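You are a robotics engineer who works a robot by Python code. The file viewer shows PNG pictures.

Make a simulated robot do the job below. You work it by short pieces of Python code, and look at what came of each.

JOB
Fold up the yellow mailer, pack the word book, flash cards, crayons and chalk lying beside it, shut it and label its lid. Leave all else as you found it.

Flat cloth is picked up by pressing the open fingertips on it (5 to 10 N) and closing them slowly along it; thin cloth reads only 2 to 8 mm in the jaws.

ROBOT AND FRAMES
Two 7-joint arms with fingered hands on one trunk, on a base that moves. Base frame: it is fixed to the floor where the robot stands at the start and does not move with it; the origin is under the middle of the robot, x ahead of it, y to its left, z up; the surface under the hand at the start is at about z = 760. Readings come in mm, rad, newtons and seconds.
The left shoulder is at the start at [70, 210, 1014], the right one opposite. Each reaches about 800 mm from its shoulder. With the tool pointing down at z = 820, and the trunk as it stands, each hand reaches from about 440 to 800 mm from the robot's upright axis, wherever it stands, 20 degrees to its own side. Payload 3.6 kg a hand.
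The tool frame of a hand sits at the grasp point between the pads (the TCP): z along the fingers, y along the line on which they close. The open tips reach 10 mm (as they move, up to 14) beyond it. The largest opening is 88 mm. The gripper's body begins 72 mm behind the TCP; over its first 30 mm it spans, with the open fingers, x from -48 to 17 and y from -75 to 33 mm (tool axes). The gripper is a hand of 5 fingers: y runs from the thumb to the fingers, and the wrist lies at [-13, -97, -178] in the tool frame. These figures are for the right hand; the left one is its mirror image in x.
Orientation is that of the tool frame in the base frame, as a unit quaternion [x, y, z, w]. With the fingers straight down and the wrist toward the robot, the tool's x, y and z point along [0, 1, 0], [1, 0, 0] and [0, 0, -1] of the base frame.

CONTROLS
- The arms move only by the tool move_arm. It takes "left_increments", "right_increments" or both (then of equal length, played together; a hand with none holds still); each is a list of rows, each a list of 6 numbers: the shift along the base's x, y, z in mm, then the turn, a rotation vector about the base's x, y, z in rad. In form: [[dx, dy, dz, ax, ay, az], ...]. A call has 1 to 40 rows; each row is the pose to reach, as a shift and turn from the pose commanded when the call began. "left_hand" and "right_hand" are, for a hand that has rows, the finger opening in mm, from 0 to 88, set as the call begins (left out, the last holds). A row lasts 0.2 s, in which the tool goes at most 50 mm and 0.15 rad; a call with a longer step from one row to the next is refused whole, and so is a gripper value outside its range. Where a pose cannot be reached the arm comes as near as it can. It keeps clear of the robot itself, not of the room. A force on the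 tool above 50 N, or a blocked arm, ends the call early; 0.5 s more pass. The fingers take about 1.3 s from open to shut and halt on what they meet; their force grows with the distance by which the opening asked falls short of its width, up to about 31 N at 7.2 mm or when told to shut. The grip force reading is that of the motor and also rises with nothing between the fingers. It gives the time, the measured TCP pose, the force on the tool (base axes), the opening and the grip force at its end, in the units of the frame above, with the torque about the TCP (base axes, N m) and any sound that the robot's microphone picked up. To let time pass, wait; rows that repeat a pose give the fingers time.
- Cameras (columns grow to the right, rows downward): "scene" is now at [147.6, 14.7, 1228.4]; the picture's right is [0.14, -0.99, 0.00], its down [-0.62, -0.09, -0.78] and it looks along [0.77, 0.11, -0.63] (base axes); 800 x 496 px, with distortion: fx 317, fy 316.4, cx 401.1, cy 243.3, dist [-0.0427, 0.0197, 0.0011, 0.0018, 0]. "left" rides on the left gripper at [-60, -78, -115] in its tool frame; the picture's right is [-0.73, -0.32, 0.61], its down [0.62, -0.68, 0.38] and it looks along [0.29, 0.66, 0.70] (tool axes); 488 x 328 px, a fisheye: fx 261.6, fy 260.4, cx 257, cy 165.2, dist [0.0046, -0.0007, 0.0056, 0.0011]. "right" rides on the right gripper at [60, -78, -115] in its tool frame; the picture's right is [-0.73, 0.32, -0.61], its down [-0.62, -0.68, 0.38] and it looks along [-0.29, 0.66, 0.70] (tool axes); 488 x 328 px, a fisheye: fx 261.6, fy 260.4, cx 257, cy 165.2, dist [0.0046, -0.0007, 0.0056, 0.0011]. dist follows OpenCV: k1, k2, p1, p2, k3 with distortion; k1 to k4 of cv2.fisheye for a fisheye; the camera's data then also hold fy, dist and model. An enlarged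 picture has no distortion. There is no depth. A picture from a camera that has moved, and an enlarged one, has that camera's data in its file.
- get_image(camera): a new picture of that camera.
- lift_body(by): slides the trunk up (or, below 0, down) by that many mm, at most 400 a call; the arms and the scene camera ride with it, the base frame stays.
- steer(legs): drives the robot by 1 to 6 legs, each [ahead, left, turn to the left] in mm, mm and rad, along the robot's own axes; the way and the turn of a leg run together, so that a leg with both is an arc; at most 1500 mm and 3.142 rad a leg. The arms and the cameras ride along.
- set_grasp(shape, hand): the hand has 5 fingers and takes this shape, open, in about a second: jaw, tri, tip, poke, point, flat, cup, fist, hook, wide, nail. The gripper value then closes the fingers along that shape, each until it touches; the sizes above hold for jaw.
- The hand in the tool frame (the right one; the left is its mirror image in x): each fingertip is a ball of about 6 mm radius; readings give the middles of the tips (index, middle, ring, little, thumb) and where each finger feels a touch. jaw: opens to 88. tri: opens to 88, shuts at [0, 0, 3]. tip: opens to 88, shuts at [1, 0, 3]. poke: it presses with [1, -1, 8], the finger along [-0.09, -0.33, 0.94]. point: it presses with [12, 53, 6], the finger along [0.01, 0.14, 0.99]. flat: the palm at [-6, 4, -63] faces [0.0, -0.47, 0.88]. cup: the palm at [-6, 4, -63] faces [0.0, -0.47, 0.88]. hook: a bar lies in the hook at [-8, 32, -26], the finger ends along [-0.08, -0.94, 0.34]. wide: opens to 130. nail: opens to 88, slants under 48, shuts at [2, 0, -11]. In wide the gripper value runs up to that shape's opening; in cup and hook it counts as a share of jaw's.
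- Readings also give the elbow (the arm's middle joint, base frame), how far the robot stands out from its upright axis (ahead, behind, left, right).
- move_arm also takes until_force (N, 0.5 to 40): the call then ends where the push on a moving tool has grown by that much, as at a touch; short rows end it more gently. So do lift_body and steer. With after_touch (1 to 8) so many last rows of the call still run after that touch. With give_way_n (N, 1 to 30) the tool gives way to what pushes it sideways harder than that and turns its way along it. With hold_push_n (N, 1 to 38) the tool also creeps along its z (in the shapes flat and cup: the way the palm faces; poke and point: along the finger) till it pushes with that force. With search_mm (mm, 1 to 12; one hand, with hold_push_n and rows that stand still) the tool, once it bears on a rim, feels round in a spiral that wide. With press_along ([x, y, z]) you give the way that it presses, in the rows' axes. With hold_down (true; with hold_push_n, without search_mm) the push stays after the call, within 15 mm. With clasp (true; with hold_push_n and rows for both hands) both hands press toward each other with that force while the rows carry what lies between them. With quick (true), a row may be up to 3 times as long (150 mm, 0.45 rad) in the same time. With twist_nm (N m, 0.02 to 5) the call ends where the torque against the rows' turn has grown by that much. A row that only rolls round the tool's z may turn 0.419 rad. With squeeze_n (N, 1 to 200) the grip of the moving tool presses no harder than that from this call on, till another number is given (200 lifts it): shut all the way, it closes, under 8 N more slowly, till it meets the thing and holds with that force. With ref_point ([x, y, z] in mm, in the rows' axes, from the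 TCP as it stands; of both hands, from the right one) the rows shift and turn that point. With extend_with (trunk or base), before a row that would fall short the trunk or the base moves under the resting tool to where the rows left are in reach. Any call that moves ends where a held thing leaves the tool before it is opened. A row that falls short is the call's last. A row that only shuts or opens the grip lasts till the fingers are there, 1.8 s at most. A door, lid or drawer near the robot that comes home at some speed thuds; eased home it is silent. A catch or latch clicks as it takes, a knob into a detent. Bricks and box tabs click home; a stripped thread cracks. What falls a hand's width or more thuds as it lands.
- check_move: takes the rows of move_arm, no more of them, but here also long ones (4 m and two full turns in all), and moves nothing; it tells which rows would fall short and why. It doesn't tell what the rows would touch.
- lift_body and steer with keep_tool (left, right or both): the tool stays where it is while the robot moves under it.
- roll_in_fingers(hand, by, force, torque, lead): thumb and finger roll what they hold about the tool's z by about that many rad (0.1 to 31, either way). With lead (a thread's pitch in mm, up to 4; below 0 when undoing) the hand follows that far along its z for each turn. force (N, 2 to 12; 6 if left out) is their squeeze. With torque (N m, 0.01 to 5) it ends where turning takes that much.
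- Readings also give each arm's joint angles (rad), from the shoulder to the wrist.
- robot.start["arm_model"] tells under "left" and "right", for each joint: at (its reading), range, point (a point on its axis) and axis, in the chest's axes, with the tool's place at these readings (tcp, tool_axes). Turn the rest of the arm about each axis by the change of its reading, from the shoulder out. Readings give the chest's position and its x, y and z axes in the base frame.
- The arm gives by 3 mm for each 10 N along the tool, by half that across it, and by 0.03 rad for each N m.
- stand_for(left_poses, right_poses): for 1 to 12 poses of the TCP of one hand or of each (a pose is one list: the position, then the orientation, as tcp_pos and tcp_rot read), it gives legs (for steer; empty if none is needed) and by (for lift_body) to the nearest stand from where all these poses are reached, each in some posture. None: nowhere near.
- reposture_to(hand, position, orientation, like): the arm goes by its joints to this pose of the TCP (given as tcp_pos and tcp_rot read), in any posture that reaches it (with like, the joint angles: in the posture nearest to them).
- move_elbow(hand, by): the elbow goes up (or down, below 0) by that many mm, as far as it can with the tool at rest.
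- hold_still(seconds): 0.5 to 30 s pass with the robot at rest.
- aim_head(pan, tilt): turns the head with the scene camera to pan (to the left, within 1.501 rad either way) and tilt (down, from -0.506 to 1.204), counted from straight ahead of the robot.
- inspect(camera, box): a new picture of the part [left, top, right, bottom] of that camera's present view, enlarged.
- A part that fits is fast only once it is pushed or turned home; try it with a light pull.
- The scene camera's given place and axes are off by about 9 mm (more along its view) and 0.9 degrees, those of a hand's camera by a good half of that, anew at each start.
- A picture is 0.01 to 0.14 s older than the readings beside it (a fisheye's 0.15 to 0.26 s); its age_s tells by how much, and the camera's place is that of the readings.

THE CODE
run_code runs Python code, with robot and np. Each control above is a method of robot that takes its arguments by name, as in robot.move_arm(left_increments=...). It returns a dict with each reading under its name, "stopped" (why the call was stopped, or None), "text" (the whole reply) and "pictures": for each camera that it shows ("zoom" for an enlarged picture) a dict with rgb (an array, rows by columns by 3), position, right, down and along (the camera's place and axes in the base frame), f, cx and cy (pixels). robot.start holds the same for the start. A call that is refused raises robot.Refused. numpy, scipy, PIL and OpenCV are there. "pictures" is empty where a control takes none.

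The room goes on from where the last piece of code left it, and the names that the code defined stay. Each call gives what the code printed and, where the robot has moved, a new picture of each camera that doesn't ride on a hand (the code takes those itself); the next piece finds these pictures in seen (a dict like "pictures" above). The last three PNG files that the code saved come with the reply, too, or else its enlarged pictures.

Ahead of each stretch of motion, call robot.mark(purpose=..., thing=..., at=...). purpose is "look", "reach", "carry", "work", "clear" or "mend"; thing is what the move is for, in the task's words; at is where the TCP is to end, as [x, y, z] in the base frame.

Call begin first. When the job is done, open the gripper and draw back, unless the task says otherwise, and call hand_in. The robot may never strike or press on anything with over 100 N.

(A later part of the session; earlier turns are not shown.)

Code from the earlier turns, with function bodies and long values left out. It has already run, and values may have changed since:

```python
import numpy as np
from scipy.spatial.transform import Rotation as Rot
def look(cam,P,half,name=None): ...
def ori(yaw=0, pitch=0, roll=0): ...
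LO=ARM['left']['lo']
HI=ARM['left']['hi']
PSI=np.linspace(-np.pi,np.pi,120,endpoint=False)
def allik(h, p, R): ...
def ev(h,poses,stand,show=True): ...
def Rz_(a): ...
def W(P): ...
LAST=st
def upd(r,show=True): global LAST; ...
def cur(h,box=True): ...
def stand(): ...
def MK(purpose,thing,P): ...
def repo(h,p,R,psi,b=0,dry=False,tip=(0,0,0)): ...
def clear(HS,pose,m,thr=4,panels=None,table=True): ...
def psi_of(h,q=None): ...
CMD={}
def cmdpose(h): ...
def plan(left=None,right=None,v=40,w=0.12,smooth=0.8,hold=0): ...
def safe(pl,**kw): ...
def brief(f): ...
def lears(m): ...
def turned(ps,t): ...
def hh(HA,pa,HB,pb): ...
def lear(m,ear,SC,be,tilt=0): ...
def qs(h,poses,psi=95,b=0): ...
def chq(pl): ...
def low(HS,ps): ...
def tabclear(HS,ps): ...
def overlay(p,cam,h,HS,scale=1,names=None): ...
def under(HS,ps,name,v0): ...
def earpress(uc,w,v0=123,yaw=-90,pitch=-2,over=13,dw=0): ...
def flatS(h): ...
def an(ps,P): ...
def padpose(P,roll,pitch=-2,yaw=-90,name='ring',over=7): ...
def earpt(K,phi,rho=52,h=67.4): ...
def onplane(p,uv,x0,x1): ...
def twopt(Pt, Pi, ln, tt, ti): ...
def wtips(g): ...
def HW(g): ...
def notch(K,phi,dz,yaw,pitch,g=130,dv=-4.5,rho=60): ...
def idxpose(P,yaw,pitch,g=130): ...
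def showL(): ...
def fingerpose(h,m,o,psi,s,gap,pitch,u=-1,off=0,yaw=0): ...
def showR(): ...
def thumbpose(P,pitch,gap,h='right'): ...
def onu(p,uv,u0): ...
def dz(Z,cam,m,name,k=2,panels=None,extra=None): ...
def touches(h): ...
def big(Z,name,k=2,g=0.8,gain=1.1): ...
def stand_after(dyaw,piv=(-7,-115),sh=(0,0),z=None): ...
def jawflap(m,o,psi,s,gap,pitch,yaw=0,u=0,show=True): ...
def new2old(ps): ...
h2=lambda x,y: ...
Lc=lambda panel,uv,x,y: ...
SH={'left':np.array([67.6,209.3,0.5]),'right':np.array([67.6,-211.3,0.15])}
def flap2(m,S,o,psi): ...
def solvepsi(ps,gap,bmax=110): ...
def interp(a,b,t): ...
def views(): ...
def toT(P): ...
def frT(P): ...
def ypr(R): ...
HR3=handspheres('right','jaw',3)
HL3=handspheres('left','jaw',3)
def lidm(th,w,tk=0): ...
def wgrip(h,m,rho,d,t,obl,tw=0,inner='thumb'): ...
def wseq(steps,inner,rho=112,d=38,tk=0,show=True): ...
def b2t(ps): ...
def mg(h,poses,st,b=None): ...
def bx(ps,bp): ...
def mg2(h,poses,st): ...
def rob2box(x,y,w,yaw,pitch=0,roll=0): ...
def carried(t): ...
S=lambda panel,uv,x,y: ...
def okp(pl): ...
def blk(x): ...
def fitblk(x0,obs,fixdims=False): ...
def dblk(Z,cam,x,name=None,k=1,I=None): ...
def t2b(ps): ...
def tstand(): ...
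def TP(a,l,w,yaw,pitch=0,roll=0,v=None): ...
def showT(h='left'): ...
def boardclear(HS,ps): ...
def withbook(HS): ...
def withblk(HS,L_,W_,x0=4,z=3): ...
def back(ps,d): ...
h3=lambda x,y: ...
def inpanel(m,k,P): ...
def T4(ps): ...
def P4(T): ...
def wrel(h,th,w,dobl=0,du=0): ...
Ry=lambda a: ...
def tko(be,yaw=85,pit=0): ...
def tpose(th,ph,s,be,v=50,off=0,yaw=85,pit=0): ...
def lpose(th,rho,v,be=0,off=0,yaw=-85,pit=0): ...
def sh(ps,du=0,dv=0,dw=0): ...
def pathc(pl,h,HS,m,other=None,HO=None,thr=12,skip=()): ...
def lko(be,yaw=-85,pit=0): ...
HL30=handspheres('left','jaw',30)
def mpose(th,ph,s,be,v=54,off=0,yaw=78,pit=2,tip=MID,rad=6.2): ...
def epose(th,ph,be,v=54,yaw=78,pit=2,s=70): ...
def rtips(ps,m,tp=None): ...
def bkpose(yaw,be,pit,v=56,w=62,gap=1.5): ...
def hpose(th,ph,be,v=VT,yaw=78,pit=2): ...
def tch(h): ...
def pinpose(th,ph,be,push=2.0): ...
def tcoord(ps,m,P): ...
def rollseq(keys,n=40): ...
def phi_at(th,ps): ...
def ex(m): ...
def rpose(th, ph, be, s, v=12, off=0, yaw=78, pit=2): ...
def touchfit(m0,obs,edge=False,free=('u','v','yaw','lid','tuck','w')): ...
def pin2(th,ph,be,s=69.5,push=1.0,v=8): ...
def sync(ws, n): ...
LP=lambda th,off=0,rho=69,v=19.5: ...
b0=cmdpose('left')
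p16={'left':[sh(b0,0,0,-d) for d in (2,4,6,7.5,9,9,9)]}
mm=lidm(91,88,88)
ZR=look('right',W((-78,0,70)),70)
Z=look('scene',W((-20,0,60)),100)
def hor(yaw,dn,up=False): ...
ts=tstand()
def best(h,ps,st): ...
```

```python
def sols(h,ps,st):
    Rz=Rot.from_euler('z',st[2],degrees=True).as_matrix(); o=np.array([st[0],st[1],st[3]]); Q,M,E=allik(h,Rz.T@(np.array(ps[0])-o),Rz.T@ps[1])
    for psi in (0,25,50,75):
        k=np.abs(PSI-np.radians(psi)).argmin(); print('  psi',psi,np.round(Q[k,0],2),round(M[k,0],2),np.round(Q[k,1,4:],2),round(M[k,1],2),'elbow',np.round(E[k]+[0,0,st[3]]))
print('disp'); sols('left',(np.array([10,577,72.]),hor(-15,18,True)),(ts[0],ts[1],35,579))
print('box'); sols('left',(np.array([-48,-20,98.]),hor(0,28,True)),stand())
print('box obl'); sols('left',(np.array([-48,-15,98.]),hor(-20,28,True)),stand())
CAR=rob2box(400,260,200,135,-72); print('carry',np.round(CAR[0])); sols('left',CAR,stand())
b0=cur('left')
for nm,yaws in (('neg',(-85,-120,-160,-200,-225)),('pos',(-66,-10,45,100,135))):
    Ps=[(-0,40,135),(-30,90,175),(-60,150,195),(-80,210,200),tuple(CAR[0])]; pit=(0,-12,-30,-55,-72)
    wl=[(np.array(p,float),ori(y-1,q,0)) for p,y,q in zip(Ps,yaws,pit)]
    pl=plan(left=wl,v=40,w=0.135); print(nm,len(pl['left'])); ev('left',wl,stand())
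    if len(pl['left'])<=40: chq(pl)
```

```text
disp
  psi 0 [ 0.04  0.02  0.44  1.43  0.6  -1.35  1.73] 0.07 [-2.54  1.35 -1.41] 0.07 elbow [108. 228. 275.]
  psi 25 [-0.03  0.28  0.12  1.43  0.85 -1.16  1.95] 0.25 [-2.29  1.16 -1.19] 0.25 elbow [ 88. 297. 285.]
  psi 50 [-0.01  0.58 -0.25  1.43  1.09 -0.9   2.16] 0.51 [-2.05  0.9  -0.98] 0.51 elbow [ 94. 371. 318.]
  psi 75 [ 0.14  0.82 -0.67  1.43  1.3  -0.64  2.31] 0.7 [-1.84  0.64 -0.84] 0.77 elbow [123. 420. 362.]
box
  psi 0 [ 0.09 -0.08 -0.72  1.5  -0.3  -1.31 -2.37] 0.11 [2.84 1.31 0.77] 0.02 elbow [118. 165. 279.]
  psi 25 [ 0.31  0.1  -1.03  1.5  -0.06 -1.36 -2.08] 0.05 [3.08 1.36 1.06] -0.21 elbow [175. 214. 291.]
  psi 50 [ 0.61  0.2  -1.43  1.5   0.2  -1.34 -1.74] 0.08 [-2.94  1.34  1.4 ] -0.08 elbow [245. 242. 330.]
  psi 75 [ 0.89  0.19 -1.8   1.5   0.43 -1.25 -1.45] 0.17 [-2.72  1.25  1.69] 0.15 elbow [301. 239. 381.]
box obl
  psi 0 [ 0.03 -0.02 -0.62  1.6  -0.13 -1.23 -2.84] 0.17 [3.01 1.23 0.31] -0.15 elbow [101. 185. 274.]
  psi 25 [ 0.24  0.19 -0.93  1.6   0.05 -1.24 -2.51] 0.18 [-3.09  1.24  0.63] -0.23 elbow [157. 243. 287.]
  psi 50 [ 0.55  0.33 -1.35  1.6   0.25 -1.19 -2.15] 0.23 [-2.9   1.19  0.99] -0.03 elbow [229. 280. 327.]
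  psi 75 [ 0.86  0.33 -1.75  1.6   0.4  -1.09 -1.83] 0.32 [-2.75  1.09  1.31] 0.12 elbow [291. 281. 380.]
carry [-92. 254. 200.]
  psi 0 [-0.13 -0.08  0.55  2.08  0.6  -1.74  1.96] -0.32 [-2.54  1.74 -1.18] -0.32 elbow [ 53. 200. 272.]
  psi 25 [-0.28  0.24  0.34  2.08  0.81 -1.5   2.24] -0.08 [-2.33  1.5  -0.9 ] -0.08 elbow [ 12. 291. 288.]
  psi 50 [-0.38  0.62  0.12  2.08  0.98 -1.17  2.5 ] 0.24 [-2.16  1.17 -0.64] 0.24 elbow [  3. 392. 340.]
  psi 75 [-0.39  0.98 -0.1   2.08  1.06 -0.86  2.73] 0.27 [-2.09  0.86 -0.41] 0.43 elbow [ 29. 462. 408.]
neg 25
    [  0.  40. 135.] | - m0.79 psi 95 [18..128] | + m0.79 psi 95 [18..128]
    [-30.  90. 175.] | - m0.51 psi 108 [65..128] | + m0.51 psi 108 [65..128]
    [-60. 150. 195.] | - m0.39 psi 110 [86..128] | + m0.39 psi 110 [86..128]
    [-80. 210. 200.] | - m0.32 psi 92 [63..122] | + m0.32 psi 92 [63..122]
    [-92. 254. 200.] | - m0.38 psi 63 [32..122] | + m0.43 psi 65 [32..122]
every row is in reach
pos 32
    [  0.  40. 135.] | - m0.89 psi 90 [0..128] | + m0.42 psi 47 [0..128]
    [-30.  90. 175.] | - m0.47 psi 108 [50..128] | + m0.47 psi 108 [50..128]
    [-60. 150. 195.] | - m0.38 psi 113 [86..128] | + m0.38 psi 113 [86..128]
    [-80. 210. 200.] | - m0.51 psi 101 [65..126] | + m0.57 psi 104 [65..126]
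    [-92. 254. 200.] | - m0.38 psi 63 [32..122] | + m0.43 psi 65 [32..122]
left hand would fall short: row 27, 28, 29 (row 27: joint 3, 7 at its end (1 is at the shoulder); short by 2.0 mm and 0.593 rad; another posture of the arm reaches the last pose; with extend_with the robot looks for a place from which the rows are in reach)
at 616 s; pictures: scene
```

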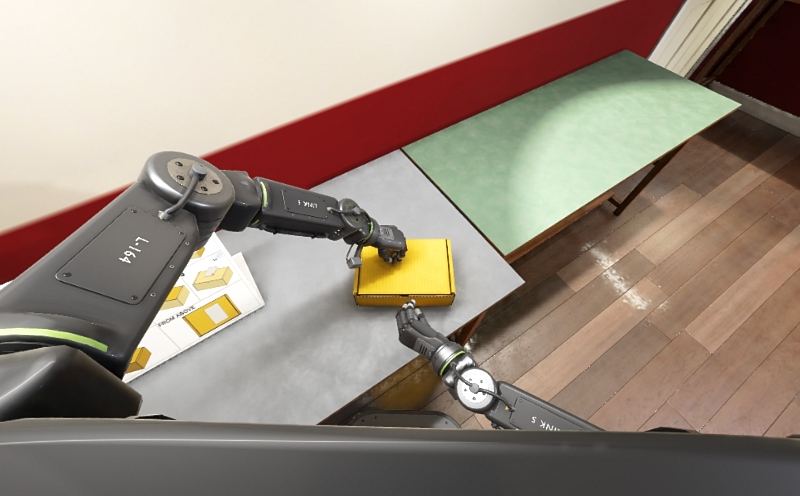

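```python
def bestq(h,ps,st,b=0):
    Rz=Rot.from_euler('z',st[2],degrees=True).as_matrix(); o=np.array([st[0],st[1],st[3]]); r=allik(h,Rz.T@(np.array(ps[0])-o),Rz.T@ps[1])
    if r is None: return 'far'
    Q,M,E=r; ok=(E[:,2]+st[3]>90)&(E[:,1]*(1 if h=='left' else -1)>150)&(np.abs(PSI)<2.0); Mb=np.where(ok,M[:,b],-1); k=Mb.argmax()
    return '%.2f psi%d %s'%(Mb[k],np.degrees(PSI[k]),np.round(Q[k,b,3:],1).tolist())
s=stand()
for rg in (0,15,30,45):
    print('rel_g',rg,'BOX R -',bestq('right',(np.array([-47,-20-rg/3,103.]),hor(rg,15,True)),s),'+',bestq('right',(np.array([-47,-20-rg/3,103.]),hor(rg,15,True)),s,1))
    for st in ((-228,103,60),(-228,103,85),(-330,250,45),(-330,250,70),(-400,330,30),(-400,330,55)):
        ps=(np.array([18,577-rg/3,72.]),hor(-15+rg,2,True))
        print('    ',st,'-',bestq('right',ps,(*st,579)),'| +',bestq('right',ps,(*st,579),1))
print('LEFT')
for rg in (0,-15,15):
    ps=(np.array([-47,-20-rg/3,103.]),hor(rg,15,True))
    print('rel_g',rg,'BOX L -',bestq('left',ps,s),'+',bestq('left',ps,s,1))
    for st in ((-228,103,15),(-228,103,35),(-330,200,10),(-400,280,0)):
        ps=(np.array([18,577-rg/3,72.]),hor(-15+rg,2,True))
        print('    ',st,'-',bestq('left',ps,(*st,579)),'| +',bestq('left',ps,(*st,579),1))
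```

```text
rel_g 0 BOX R - 0.36 psi-6 [1.6, -0.5, -1.0, -2.4] + 0.27 psi-15 [1.6, 2.6, 1.0, 0.6]
     (-228, 103, 60) - far | + far
     (-228, 103, 85) - far | + far
     (-330, 250, 45) - far | + far
     (-330, 250, 70) - -0.10 psi113 [0.9, 1.1, -1.5, -0.3] | + -0.10 psi113 [0.9, -2.1, 1.5, 2.8]
     (-400, 330, 30) - far | + far
     (-400, 330, 55) - -0.04 psi-6 [1.0, -1.0, -1.5, -1.3] | + -0.04 psi-6 [1.0, 2.2, 1.5, 1.9]
rel_g 15 BOX R - 0.43 psi11 [1.7, -0.2, -1.0, -2.6] + -0.01 psi-18 [1.7, 2.9, 0.9, 0.1]
     (-228, 103, 60) - far | + far
     (-228, 103, 85) - far | + far
     (-330, 250, 45) - -1.00 psi-180 [0.5, 2.0, -1.0, -0.7] | + -1.00 psi-180 [0.5, -1.1, 1.0, 2.4]
     (-330, 250, 70) - 0.00 psi-12 [1.2, -1.0, -1.4, -1.3] | + 0.00 psi-12 [1.2, 2.1, 1.4, 1.8]
     (-400, 330, 30) - -1.00 psi-180 [0.8, 1.7, -0.9, -0.5] | + -1.00 psi-180 [0.8, -1.4, 0.9, 2.6]
     (-400, 330, 55) - 0.21 psi-15 [1.3, -1.1, -1.2, -1.5] | + 0.21 psi-15 [1.3, 2.0, 1.2, 1.6]
rel_g 30 BOX R - 0.59 psi90 [1.7, 0.0, -0.8, -1.7] + -0.20 psi36 [1.7, -3.1, 0.9, 0.5]
     (-228, 103, 60) - far | + far
     (-228, 103, 85) - 0.01 psi113 [0.8, 0.9, -1.4, -0.5] | + 0.01 psi113 [0.8, -2.2, 1.4, 2.6]
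     (-330, 250, 45) - 0.04 psi29 [0.9, -0.5, -1.4, -1.3] | + 0.04 psi29 [0.9, 2.6, 1.4, 1.9]
     (-330, 250, 70) - 0.24 psi-18 [1.4, -1.1, -1.2, -1.6] | + 0.24 psi-18 [1.4, 2.0, 1.2, 1.6]
     (-400, 330, 30) - 0.32 psi11 [1.1, -0.8, -1.1, -1.6] | + 0.32 psi11 [1.1, 2.3, 1.1, 1.6]
     (-400, 330, 55) - 0.36 psi-9 [1.4, -1.0, -1.0, -1.7] | + 0.36 psi-9 [1.4, 2.1, 1.0, 1.4]
rel_g 45 BOX R - 0.77 psi86 [1.7, 0.2, -0.6, -2.2] + 0.14 psi36 [1.7, -2.7, 0.8, -0.0]
     (-228, 103, 60) - far | + far
     (-228, 103, 85) - 0.21 psi-9 [1.1, -1.0, -1.2, -1.5] | + 0.21 psi-9 [1.1, 2.1, 1.2, 1.6]
     (-330, 250, 45) - 0.35 psi5 [1.2, -0.9, -1.1, -1.6] | + 0.35 psi5 [1.2, 2.3, 1.1, 1.5]
     (-330, 250, 70) - 0.39 psi-9 [1.5, -1.0, -1.0, -1.7] | + 0.39 psi-9 [1.5, 2.1, 1.0, 1.4]
     (-400, 330, 30) - 0.49 psi18 [1.3, -0.7, -0.9, -1.8] | + 0.45 psi14 [1.3, 2.4, 0.9, 1.3]
     (-400, 330, 55) - 0.53 psi2 [1.6, -0.9, -0.9, -1.8] | + 0.53 psi2 [1.6, 2.3, 0.9, 1.3]
LEFT
rel_g 0 BOX L - 0.32 psi-6 [1.5, -0.6, -1.1, -2.3] + 0.29 psi-9 [1.5, 2.6, 1.1, 0.8]
     (-228, 103, 15) - 0.69 psi68 [1.4, 1.8, -0.7, 1.6] | + 0.74 psi110 [1.4, -0.3, 0.4, -2.2]
     (-228, 103, 35) - 0.87 psi74 [1.2, 2.0, -0.5, 1.6] | + 1.06 psi99 [1.2, -0.5, 0.4, -1.9]
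     (-330, 200, 10) - 0.98 psi101 [1.5, -1.8, -0.1, -0.6] | + 0.89 psi92 [1.5, -1.1, 0.0, -1.4]
     (-400, 280, 0) - 0.91 psi86 [1.6, -0.6, -0.2, -1.8] | + 0.69 psi113 [1.6, 2.2, 0.5, 2.1]
rel_g -15 BOX L - 0.42 psi2 [1.6, -0.3, -1.0, -2.6] + 0.09 psi-15 [1.6, 2.8, 0.9, 0.3]
     (-228, 103, 15) - 0.61 psi90 [1.2, 2.2, -0.8, 1.2] | + 0.75 psi113 [1.2, -0.4, 0.7, -2.2]
     (-228, 103, 35) - 0.62 psi83 [1.0, 2.2, -0.8, 1.3] | + 0.76 psi113 [1.0, -0.2, 0.7, -2.2]
     (-330, 200, 10) - 0.89 psi81 [1.4, 2.0, -0.5, 1.6] | + 1.02 psi101 [1.4, -0.5, 0.3, -2.0]
     (-400, 280, 0) - 0.98 psi113 [1.5, -1.9, -0.2, -0.3] | + 1.00 psi95 [1.5, -0.6, 0.1, -1.9]
rel_g 15 BOX L - 0.12 psi2 [1.4, -0.6, -1.3, -1.9] + 0.12 psi2 [1.4, 2.6, 1.3, 1.3]
     (-228, 103, 15) - 0.70 psi113 [1.5, -2.0, -0.2, -0.2] | + 0.67 psi50 [1.5, -1.8, 0.7, -1.3]
     (-228, 103, 35) - 1.10 psi104 [1.4, -1.7, -0.1, -0.5] | + 1.10 psi68 [1.4, -1.7, 0.3, -1.0]
     (-330, 200, 10) - 0.88 psi86 [1.6, -0.7, -0.3, -1.7] | + 0.62 psi113 [1.6, 2.2, 0.6, 2.1]
     (-400, 280, 0) - 0.85 psi65 [1.7, -0.5, -0.5, -1.9] | + 0.41 psi99 [1.7, 2.5, 0.7, 1.9]
at 616 s; pictures: none, as the robot has not moved
```

```python
CAR=rob2box(385,345,150,140,-85); print(np.round(CAR[0]),ypr(CAR[1])); sols('left',CAR,stand())
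b0=cur('left')
Ps=[(5,32,135),(-15,90,170),(-45,170,180),(-80,270,170),tuple(CAR[0])]
for yaws,pit in (((-70,-15,45,100,139),(0,-8,-28,-58,-85)),((-70,-5,70,120,139),(0,-5,-25,-55,-85))):
    wl=[(np.array(p,float),ori(y,q,0)) for p,y,q in zip(Ps,yaws,pit)]
    pl=plan(left=wl,v=45,w=0.14); print(len(pl['left'])); ev('left',wl,stand()); chq(pl)
repo('left',CAR[0],CAR[1],80,1,dry=True)
```

```text
[-106.  340.  150.] [139. -85.   0.]
  psi 0 [-0.05 -0.07  0.91  1.72  0.84 -1.65  1.59] -0.23 [-2.3   1.65 -1.55] -0.23 elbow [ 70. 212. 272.]
  psi 25 [-0.27  0.15  0.64  1.72  1.09 -1.38  1.77] 0.03 [-2.05  1.38 -1.37] 0.03 elbow [ 11. 274. 284.]
  psi 50 [-0.45  0.46  0.37  1.72  1.35 -1.04  1.91] 0.38 [-1.79  1.04 -1.24] 0.38 elbow [-24. 355. 324.]
  psi 75 [-0.54  0.76  0.15  1.72  1.59 -0.72  1.95] 0.61 [-1.55  0.72 -1.19] 0.61 elbow [-21. 423. 376.]
32
    [  5.  32. 135.] | - m0.88 psi 90 [2..128] | + m0.46 psi 50 [2..128]
    [-15.  90. 170.] | - m0.53 psi 104 [27..128] | + m0.38 psi 110 [36..128]
    [-45. 170. 180.] | - m0.38 psi 113 [86..128] | + m0.38 psi 113 [86..128]
    [-80. 270. 170.] | - m0.70 psi 110 [63..128] | + m0.70 psi 110 [63..128]
    [-106.  340.  150.] | - m0.63 psi 104 [23..128] | + m0.79 psi 117 [23..128]
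left hand would fall short: row 26, 27, 28, 29, 30 (row 26: joint 7 at its end (1 is at the shoulder); short by 2.0 mm and 1.1 rad; another posture of the arm reaches the last pose; with extend_with the robot looks for a place from which the rows are in reach)
33
    [  5.  32. 135.] | - m0.88 psi 90 [2..128] | + m0.46 psi 50 [2..128]
    [-15.  90. 170.] | - m0.43 psi 108 [0..128] | + m0.29 psi 117 [56..128]
    [-45. 170. 180.] | - m0.32 psi 117 [95..128] | + m0.32 psi 117 [95..128]
    [-80. 270. 170.] | - m0.36 psi 83 [56..126] | + m0.60 psi 101 [56..126]
    [-106.  340.  150.] | - m0.63 psi 104 [23..128] | + m0.79 psi 117 [23..128]
left hand would fall short: row 26, 27, 28, 29 (row 26: joint 3, 7 at its end (1 is at the shoulder); short by 2.0 mm and 0.559 rad; another posture of the arm reaches the last pose; with extend_with the robot looks for a place from which the rows are in reach)
[-0.56  0.84  0.09  1.72 -1.48  0.63 -1.2 ] 0.5965456726125657
0.0 [ 9. 26. 85.] elbow [-139.  264.  480.] wrist [ -3. 123. 263.]
0.12 [-53. -30.  72.] elbow [-169.  282.  425.] wrist [-52. 100. 228.]
0.25 [-80. -59.  81.] elbow [-209.  301.  380.] wrist [-86.  97. 211.]
0.38 [-78. -52.  94.] elbow [-258.  323.  347.] wrist [-109.  118.  201.]
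0.5 [-64.  -8. 102.] elbow [-311.  346.  328.] wrist [-128.  162.  193.]
0.62 [-55.  67. 106.] elbow [-366.  371.  324.] wrist [-151.  224.  190.]
0.75 [-59. 159. 111.] elbow [-419.  395.  333.] wrist [-179.  298.  198.]
0.88 [-78. 254. 126.] elbow [-466.  419.  357.] wrist [-211.  374.  221.]
1.0 [-106.  341.  151.] elbow [-504.  441.  391.] wrist [-241.  442.  263.]
at 616 s; pictures: scene
```

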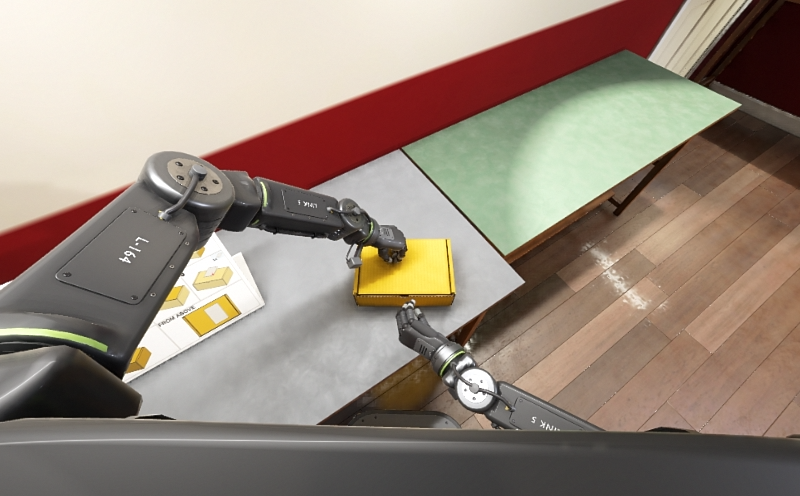

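```python
def ztilt(az,tilt,yaw): 
    ax=np.array([np.sin(np.radians(az)),-np.cos(np.radians(az)),0]); return Rot.from_rotvec(ax*np.radians(tilt)).as_matrix()@ori(yaw,0,0)
print(ypr(ztilt(-41,85,139)))
res=[]
Ps=[(5,32,135),(-15,90,165),(-45,170,175),(-80,270,165),tuple(CAR[0])]
for nm,az,tl,yw in (('A',(-41,)*5,(2,22,45,68,85),(-70,-20,35,90,139)),('B',(-41,)*5,(5,40,70,82,85),(-70,-35,20,85,139)),('C',(0,0,-10,-25,-41),(5,40,70,82,85),(-70,-35,20,85,139)),
                    ('D',(0,10,0,-20,-41),(2,22,45,68,85),(-70,-20,35,90,139)),('E',(-41,)*5,(2,10,25,55,85),(-70,-5,60,115,139)),('F',(-41,-41,-41,-41,-41),(8,55,85,90,85),(-72,-50,5,75,139))):
    wl=[(np.array(p,float),ztilt(a,t,y)) for p,a,t,y in zip(Ps,az,tl,yw)]
    pl=plan(left=wl,v=45,w=0.14); ok,t=okp(pl); print(nm,len(pl['left']),t.split('\n')[0][:150], min(min(list(clear(HL3,ps,lidm(90,88,88),80,panels=['lid','oL','F'],table=True).values())+[80]) for ps in pl['left'][4:]), min(hh(HL3,ps,HR3,cur('right'))[0] for ps in pl['left']))
    res.append((nm,wl,ok))
```

```text
[139. -85.  -0.]
A 32 every row is in reach 58.3 90
B 33 every row is in reach 58.2 98
C 37 left hand would fall short: row 21, 22, 23, 24, 25, 26, 27, 28, 29, 31, 32 (row 21: joint 7 at its end (1 is at the shoulder); short by 4.0 mm and 0.0 59.1 53
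D 36 left hand would fall short: row 29, 30, 31, 32 (row 29: joint 5 at its end (1 is at the shoulder); short by 2.0 mm and 0.89 rad; another posture of th 58.6 48
E 33 every row is in reach 57.0 87
F 35 every row is in reach 56.9 100
at 616 s; pictures: scene
```

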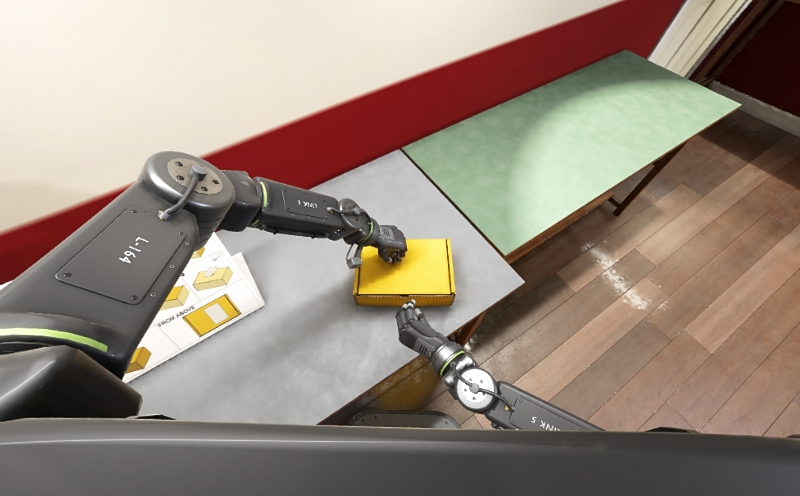

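```python
wlA=res[0][1]; print(min(boardclear(HL3,ps) for ps in plan(left=wlA,v=45,w=0.14)['left']))
MK('clear','lid of the mailer',wlA[0][0])
r=safe(plan(left=[wlA[0]],v=30,smooth=0.5))
ZR=look('right',W((-78,0,70)),70); big(ZR,'a.png',1,0.7)
Z=look('scene',W((-20,0,60)),100); dz(Z,'scene',mm,'b.png',k=2,panels=['lid','F'])
```

```text
(83, 'index')
t 617.5 stopped: None base [235.0, -1.6, -0.409] chest z 1341.2
  L box [  3.4  32.3 133.2] ypr [-69.9   1.6   1.1] F [-0.7 -0.2  0.3] gap 2.0 grip 0.1 q [1.489, 0.33, -2.426, 1.431, -0.293, 0.04, 1.831]
  R box [-142.1  -18.8  126.8] ypr [ 63.6  25.4 -62.3] F [ 0.9 -0.3 -0.3] gap 3.5 grip 0.1 q [-0.103, 0.557, -1.021, 1.801, -1.571, -0.344, 0.719]
  > left joints allow a turn about the tool's z of: [1.396, -2.967]
at 617 s; pictures: scene, a.png, b.png
```

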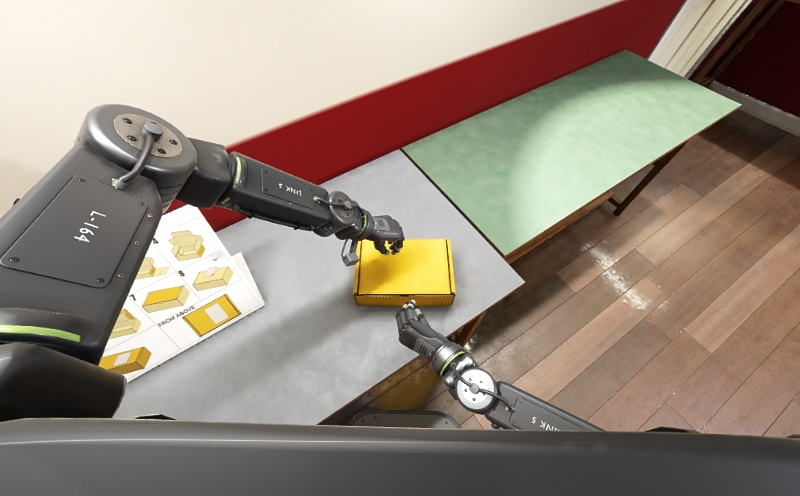

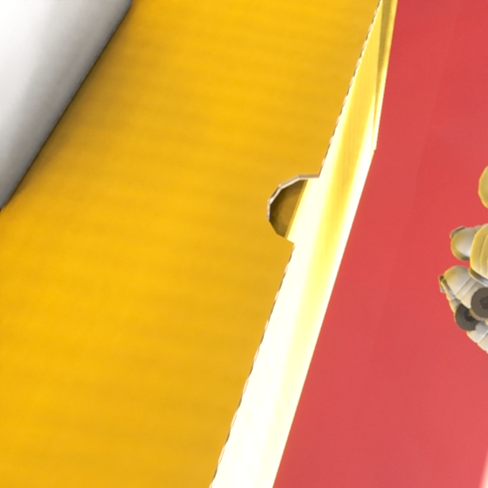

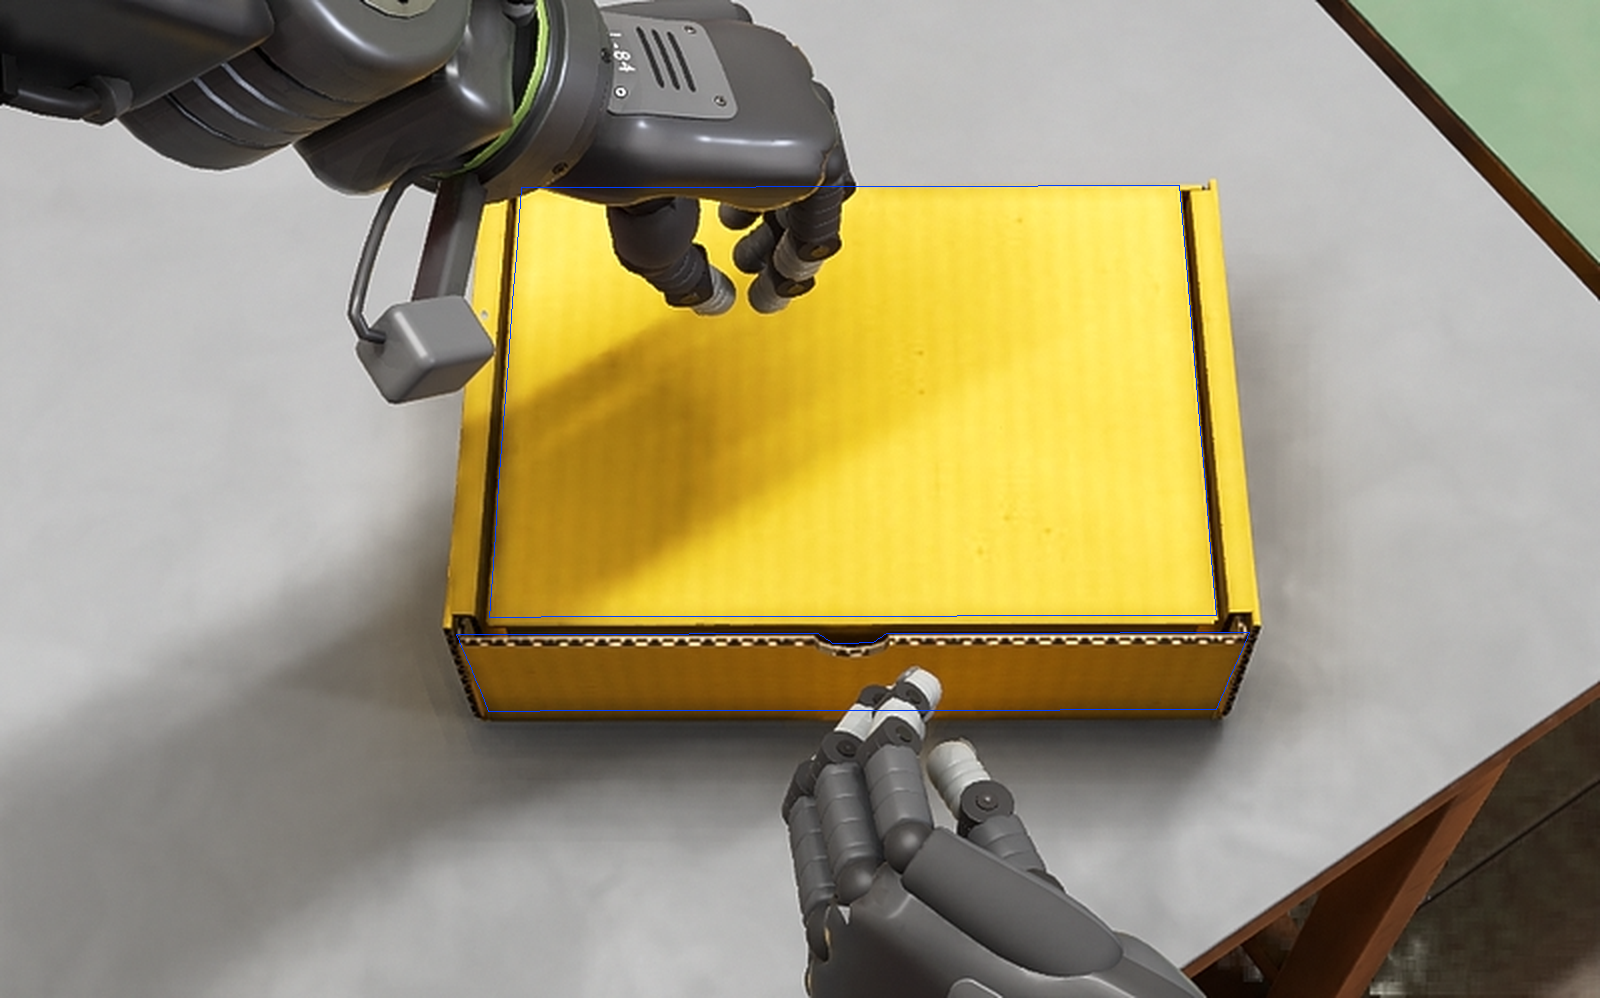

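```python
robot.mark(purpose='reach',thing='label',at=frT((18,577,72)).round().tolist())
pl=plan(left=wlA[1:],v=45,w=0.14)
r=safe(pl,left_hand=26)
Zbox=look('scene',W((-10,0,60)),85); big(Zbox,'a.png',2)
ZB=look('scene',frT((345,270,70)),110); big(ZB,'b.png',2,1.3,1.0)
pl_=robot.get_image(camera='left')['pictures']['left']; big(pl_,'c.png',2)
print(np.round(toT(LAST['left_elbow'])),psi_of('left'))
```

```text
t 626.0 stopped: None base [235.0, -1.6, -0.409] chest z 1342.2
  L box [-106.7  339.5  149.8] ypr [139.2 -84.9  -0. ] F [-0.3  0.8 -0.4] gap 24.0 grip 0.1 q [-0.557, 1.058, -0.12, 1.738, 1.913, -0.394, 1.868]
  R box [-141.5  -18.   126.1] ypr [ 63.7  25.2 -62.3] F [-0.1 -0.4  0.4] gap 3.5 grip 0.1 q [-0.108, 0.552, -1.011, 1.799, -1.573, -0.335, 0.719]
  > left joints allow a turn about the tool's z of: [2.443, -1.222]
[ 47. 491. 435.] (99, '-')
at 626 s; pictures: scene, a.png, b.png, c.png
```

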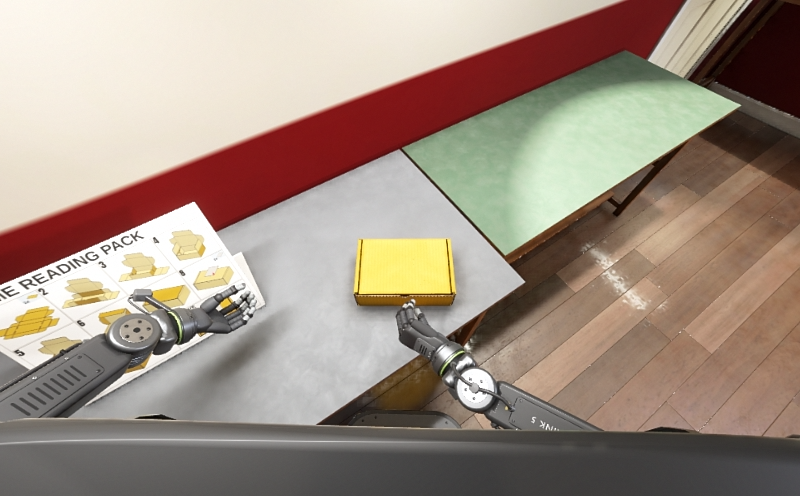

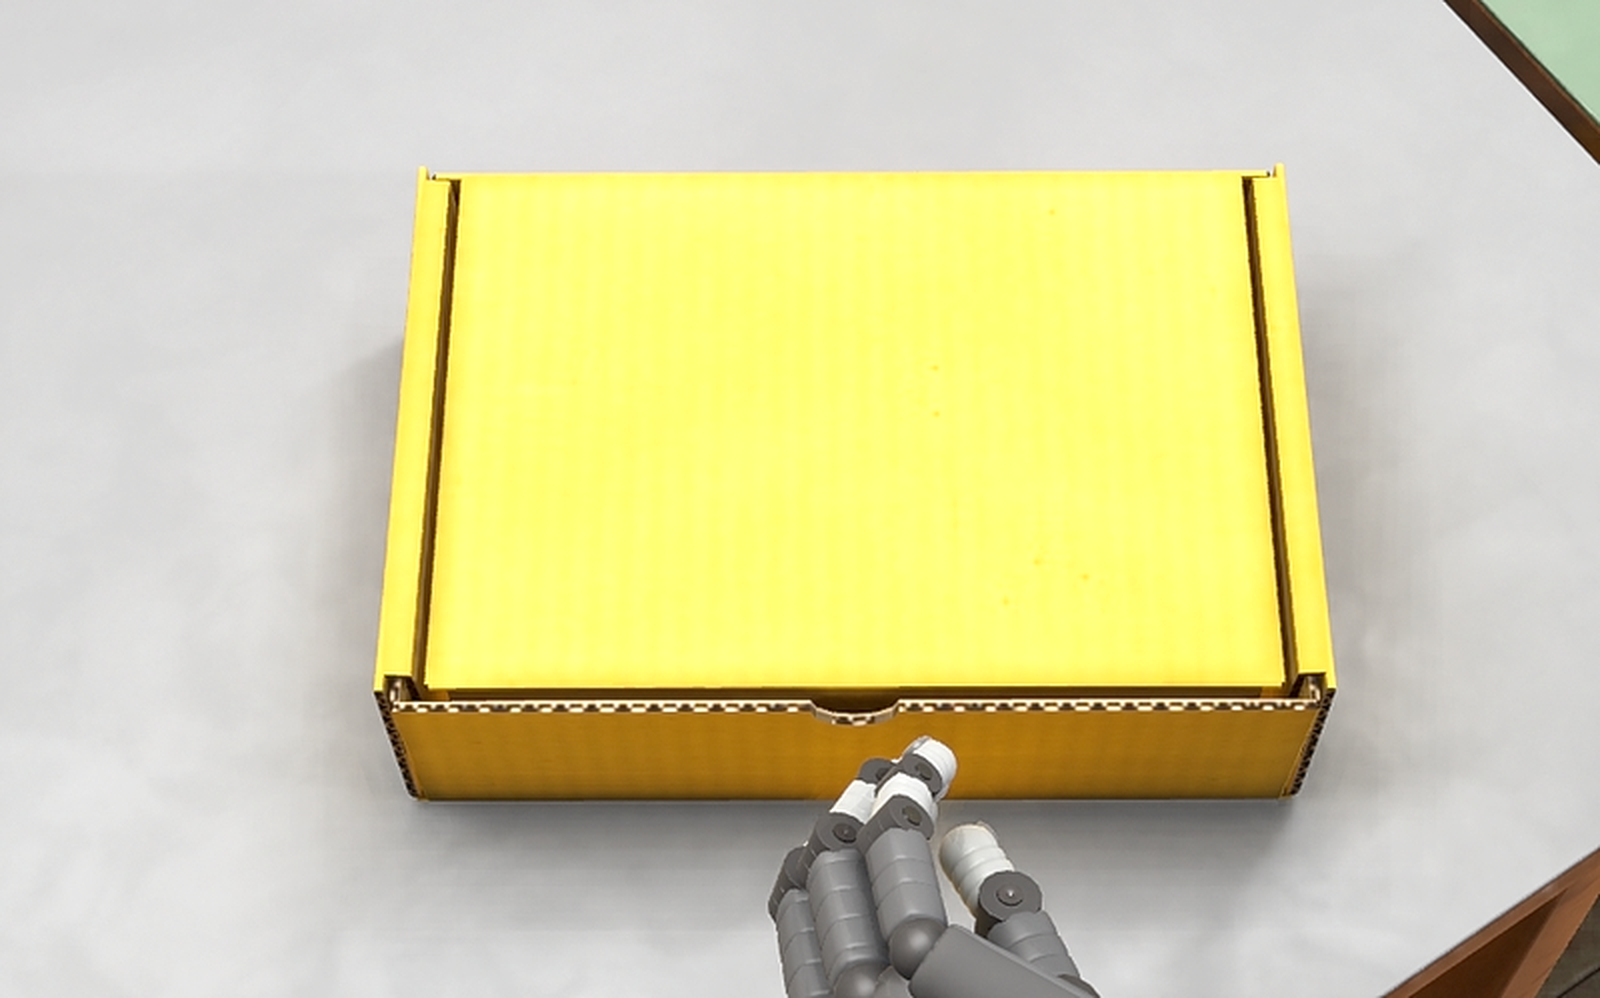

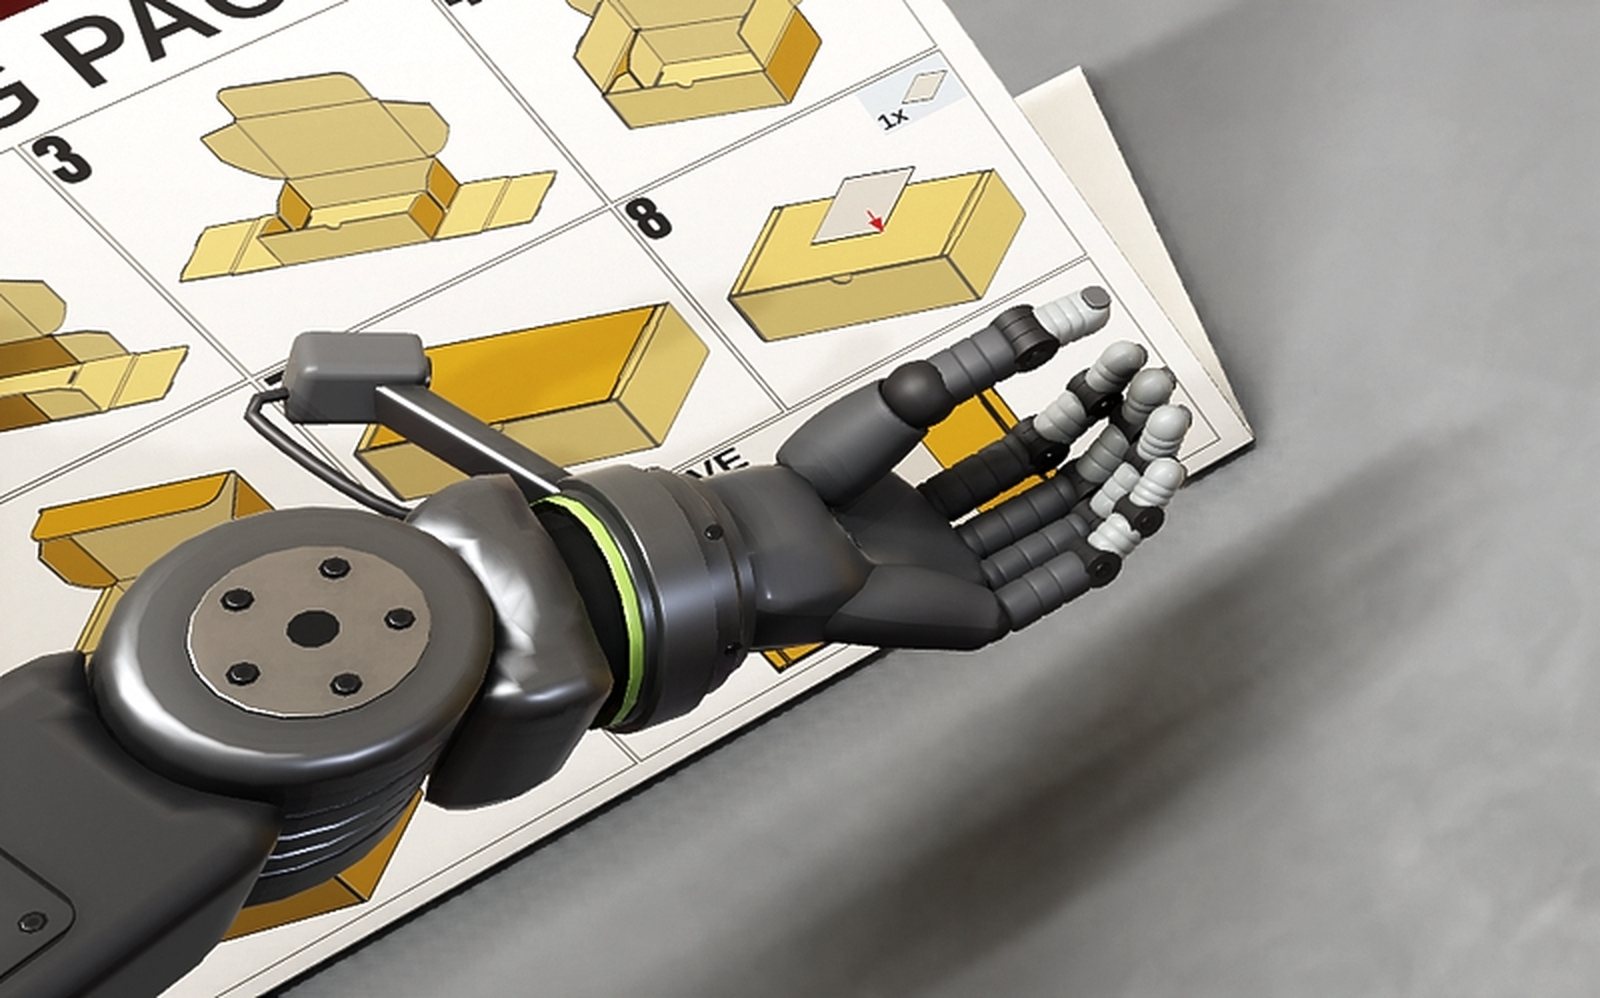

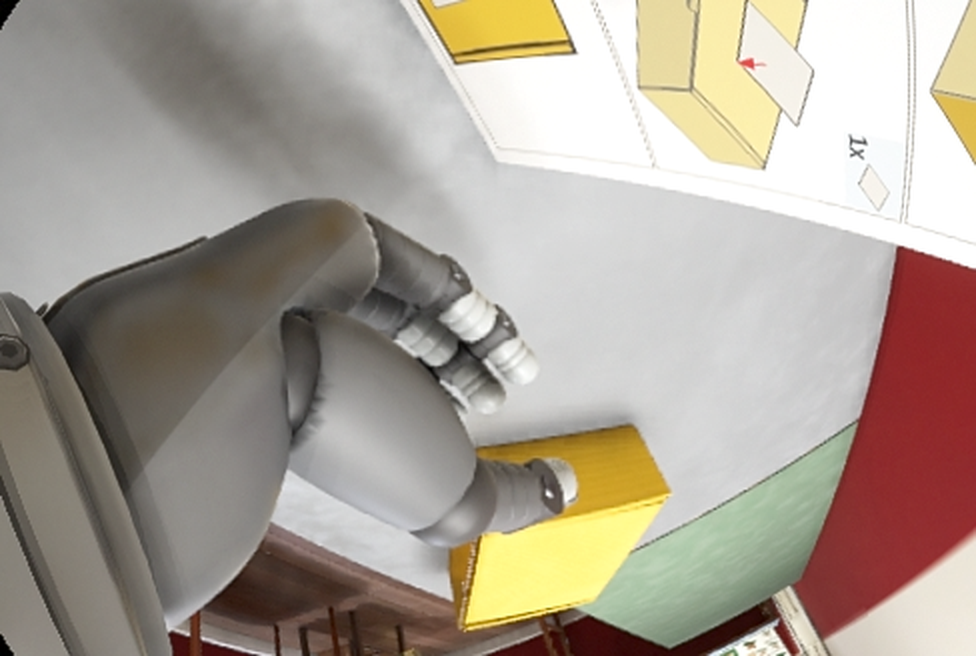

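```python
for rg,dn in ((0,15),(-15,15),(-30,15),(0,25)):
    PL=(np.array([-47,-20-rg/3,103.]),hor(rg,dn,True))
    wl=[(np.array([-90,170,160.]),hor((rg-41)/2,8,True)),sh(PL,-10,10,40),PL]
    pl=plan(left=wl,v=45,w=0.13); ok,t=okp(pl); print(rg,dn,len(pl['left']),t.split('\n')[0][:260])
for hd in (20,25,35):
    Rz=Rz_(np.radians(hd)); p=Rz.T@(np.array([18,577,0.])-[ts[0],ts[1],0]); g=rob2box(p[0],p[1],72,-15-hd+180,-88)
    pl=plan(left=[back(g,50),g],v=40); print(hd,np.round(p),okp(pl)[1].split('\n')[0][:200])
# sweep clearance to the board while turning
c=cur('left'); cT=b2t(c); o=np.array([ts[0],ts[1],0]); 
for d in range(0,70,10):
    Rz=Rz_(np.radians(d)); ps=(o+Rz@(cT[0]-o),Rz@cT[1]); rT=b2t(cur('right')); pr=(o+Rz@(rT[0]-o),Rz@rT[1])
    print(d,np.round(ps[0]),boardclear(HL30,t2b(ps)),np.round(pr[0]),min(list(clear(HR3,t2b(pr),lidm(90,88,88),99,panels=['F','oL','lid'],table=False).values())+[99]))
```

```text
0 15 12 left hand would fall short: row 8, 9, 10, 11, 12 (row 8: the arm would meet the robot's body; short by 37.0 mm and 0.087 rad; the last pose is in reach with the trunk moved by -50.0 mm; with extend_with the robot looks for a place from which the rows are in re
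-15 15 12 left hand would fall short: row 9, 10, 11, 12 (row 9: the arm would meet the robot's body; short by 24.0 mm and 0.035 rad; the last pose is in reach with the trunk moved by -50.0 mm; with extend_with the robot looks for a place from which the rows are in reach
-30 15 12 every row is in reach
0 25 12 left hand would fall short: row 8, 9, 10, 11, 12 (row 8: the arm would meet the robot's body; short by 40.0 mm and 0.105 rad; another posture of the arm reaches the last pose; with extend_with the robot looks for a place from which the rows are in reach)
20 [394. 361.   0.] every row is in reach
25 [424. 325.   0.] every row is in reach
35 [474. 247.   0.] every row is in reach
0 [283. 172. 150.] (79, 'index') [  58. -108.  126.] 66.1
10 [263. 260. 150.] (96, 'index_tip') [ 91. -55. 126.] 66.5
20 [228. 343. 150.] (126, 'index_tip') [113.   3. 126.] 75.5
30 [180. 419. 150.] (168, 'index_tip') [125.  64. 126.] 99
40 [119. 485. 150.] (221, 'index_tip') [127. 126. 126.] 99
50 [ 47. 539. 150.] (284, 'index_tip') [118. 187. 126.] 99
60 [-33. 581. 150.] (354, 'index_tip') [ 98. 246. 126.] 99
at 626 s; pictures: scene
```

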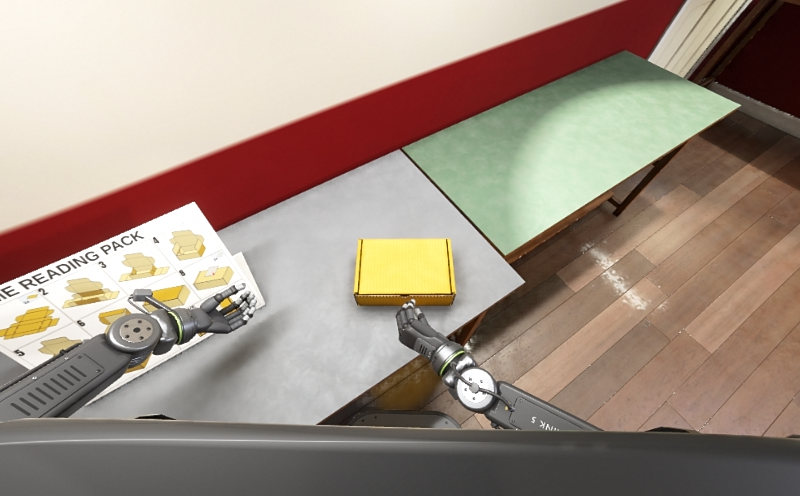

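```python
robot.mark(purpose='reach',thing='label',at=frT((18,577,72)).round().tolist())
r=upd(robot.steer(legs=[[0,0,np.radians(57)]])); CMD['left']=CMD['right']=None
print(np.round(tstand(),1)); showT('left')
Z=look('scene',frT((60,560,70)),75); big(Z,'a.png',2,1.0,1.0)
pl_=robot.get_image(camera='left')['pictures']['left']; big(pl_,'b.png',3,0.9,1.0)
pr_=robot.get_image(camera='right')['pictures']['right']; big(pr_,'c.png',2)
```

```text
t 628.7 stopped: None base [239.8, -7.0, 0.566] chest z 1341.5
  L box [-560.6  515.8  149.7] ypr [-164.8  -84.9   -0.1] F [0.1 0.  0.4] gap 24.0 grip 0.0 q [-0.555, 1.056, -0.122, 1.737, 1.911, -0.394, 1.866]
  R box [-283.2  287.9  125.9] ypr [120.3  25.  -62.4] F [-0.2 -0.8 -0.7] gap 3.5 grip 0.1 q [-0.108, 0.552, -1.011, 1.799, -1.573, -0.335, 0.717]
[-231.8  106.9   22.   579.7]
   T [ -0.8 568.1 149.7] [162. -85.  -0.] tips [[1.8, 573.0, 130.7], [-1.6, 558.7, 129.9], [-9.6, 546.1, 130.4], [3.7, 566.9, 169.8]] elbow [-396.  551.  434.]
at 629 s; pictures: scene, a.png, b.png, c.png
```

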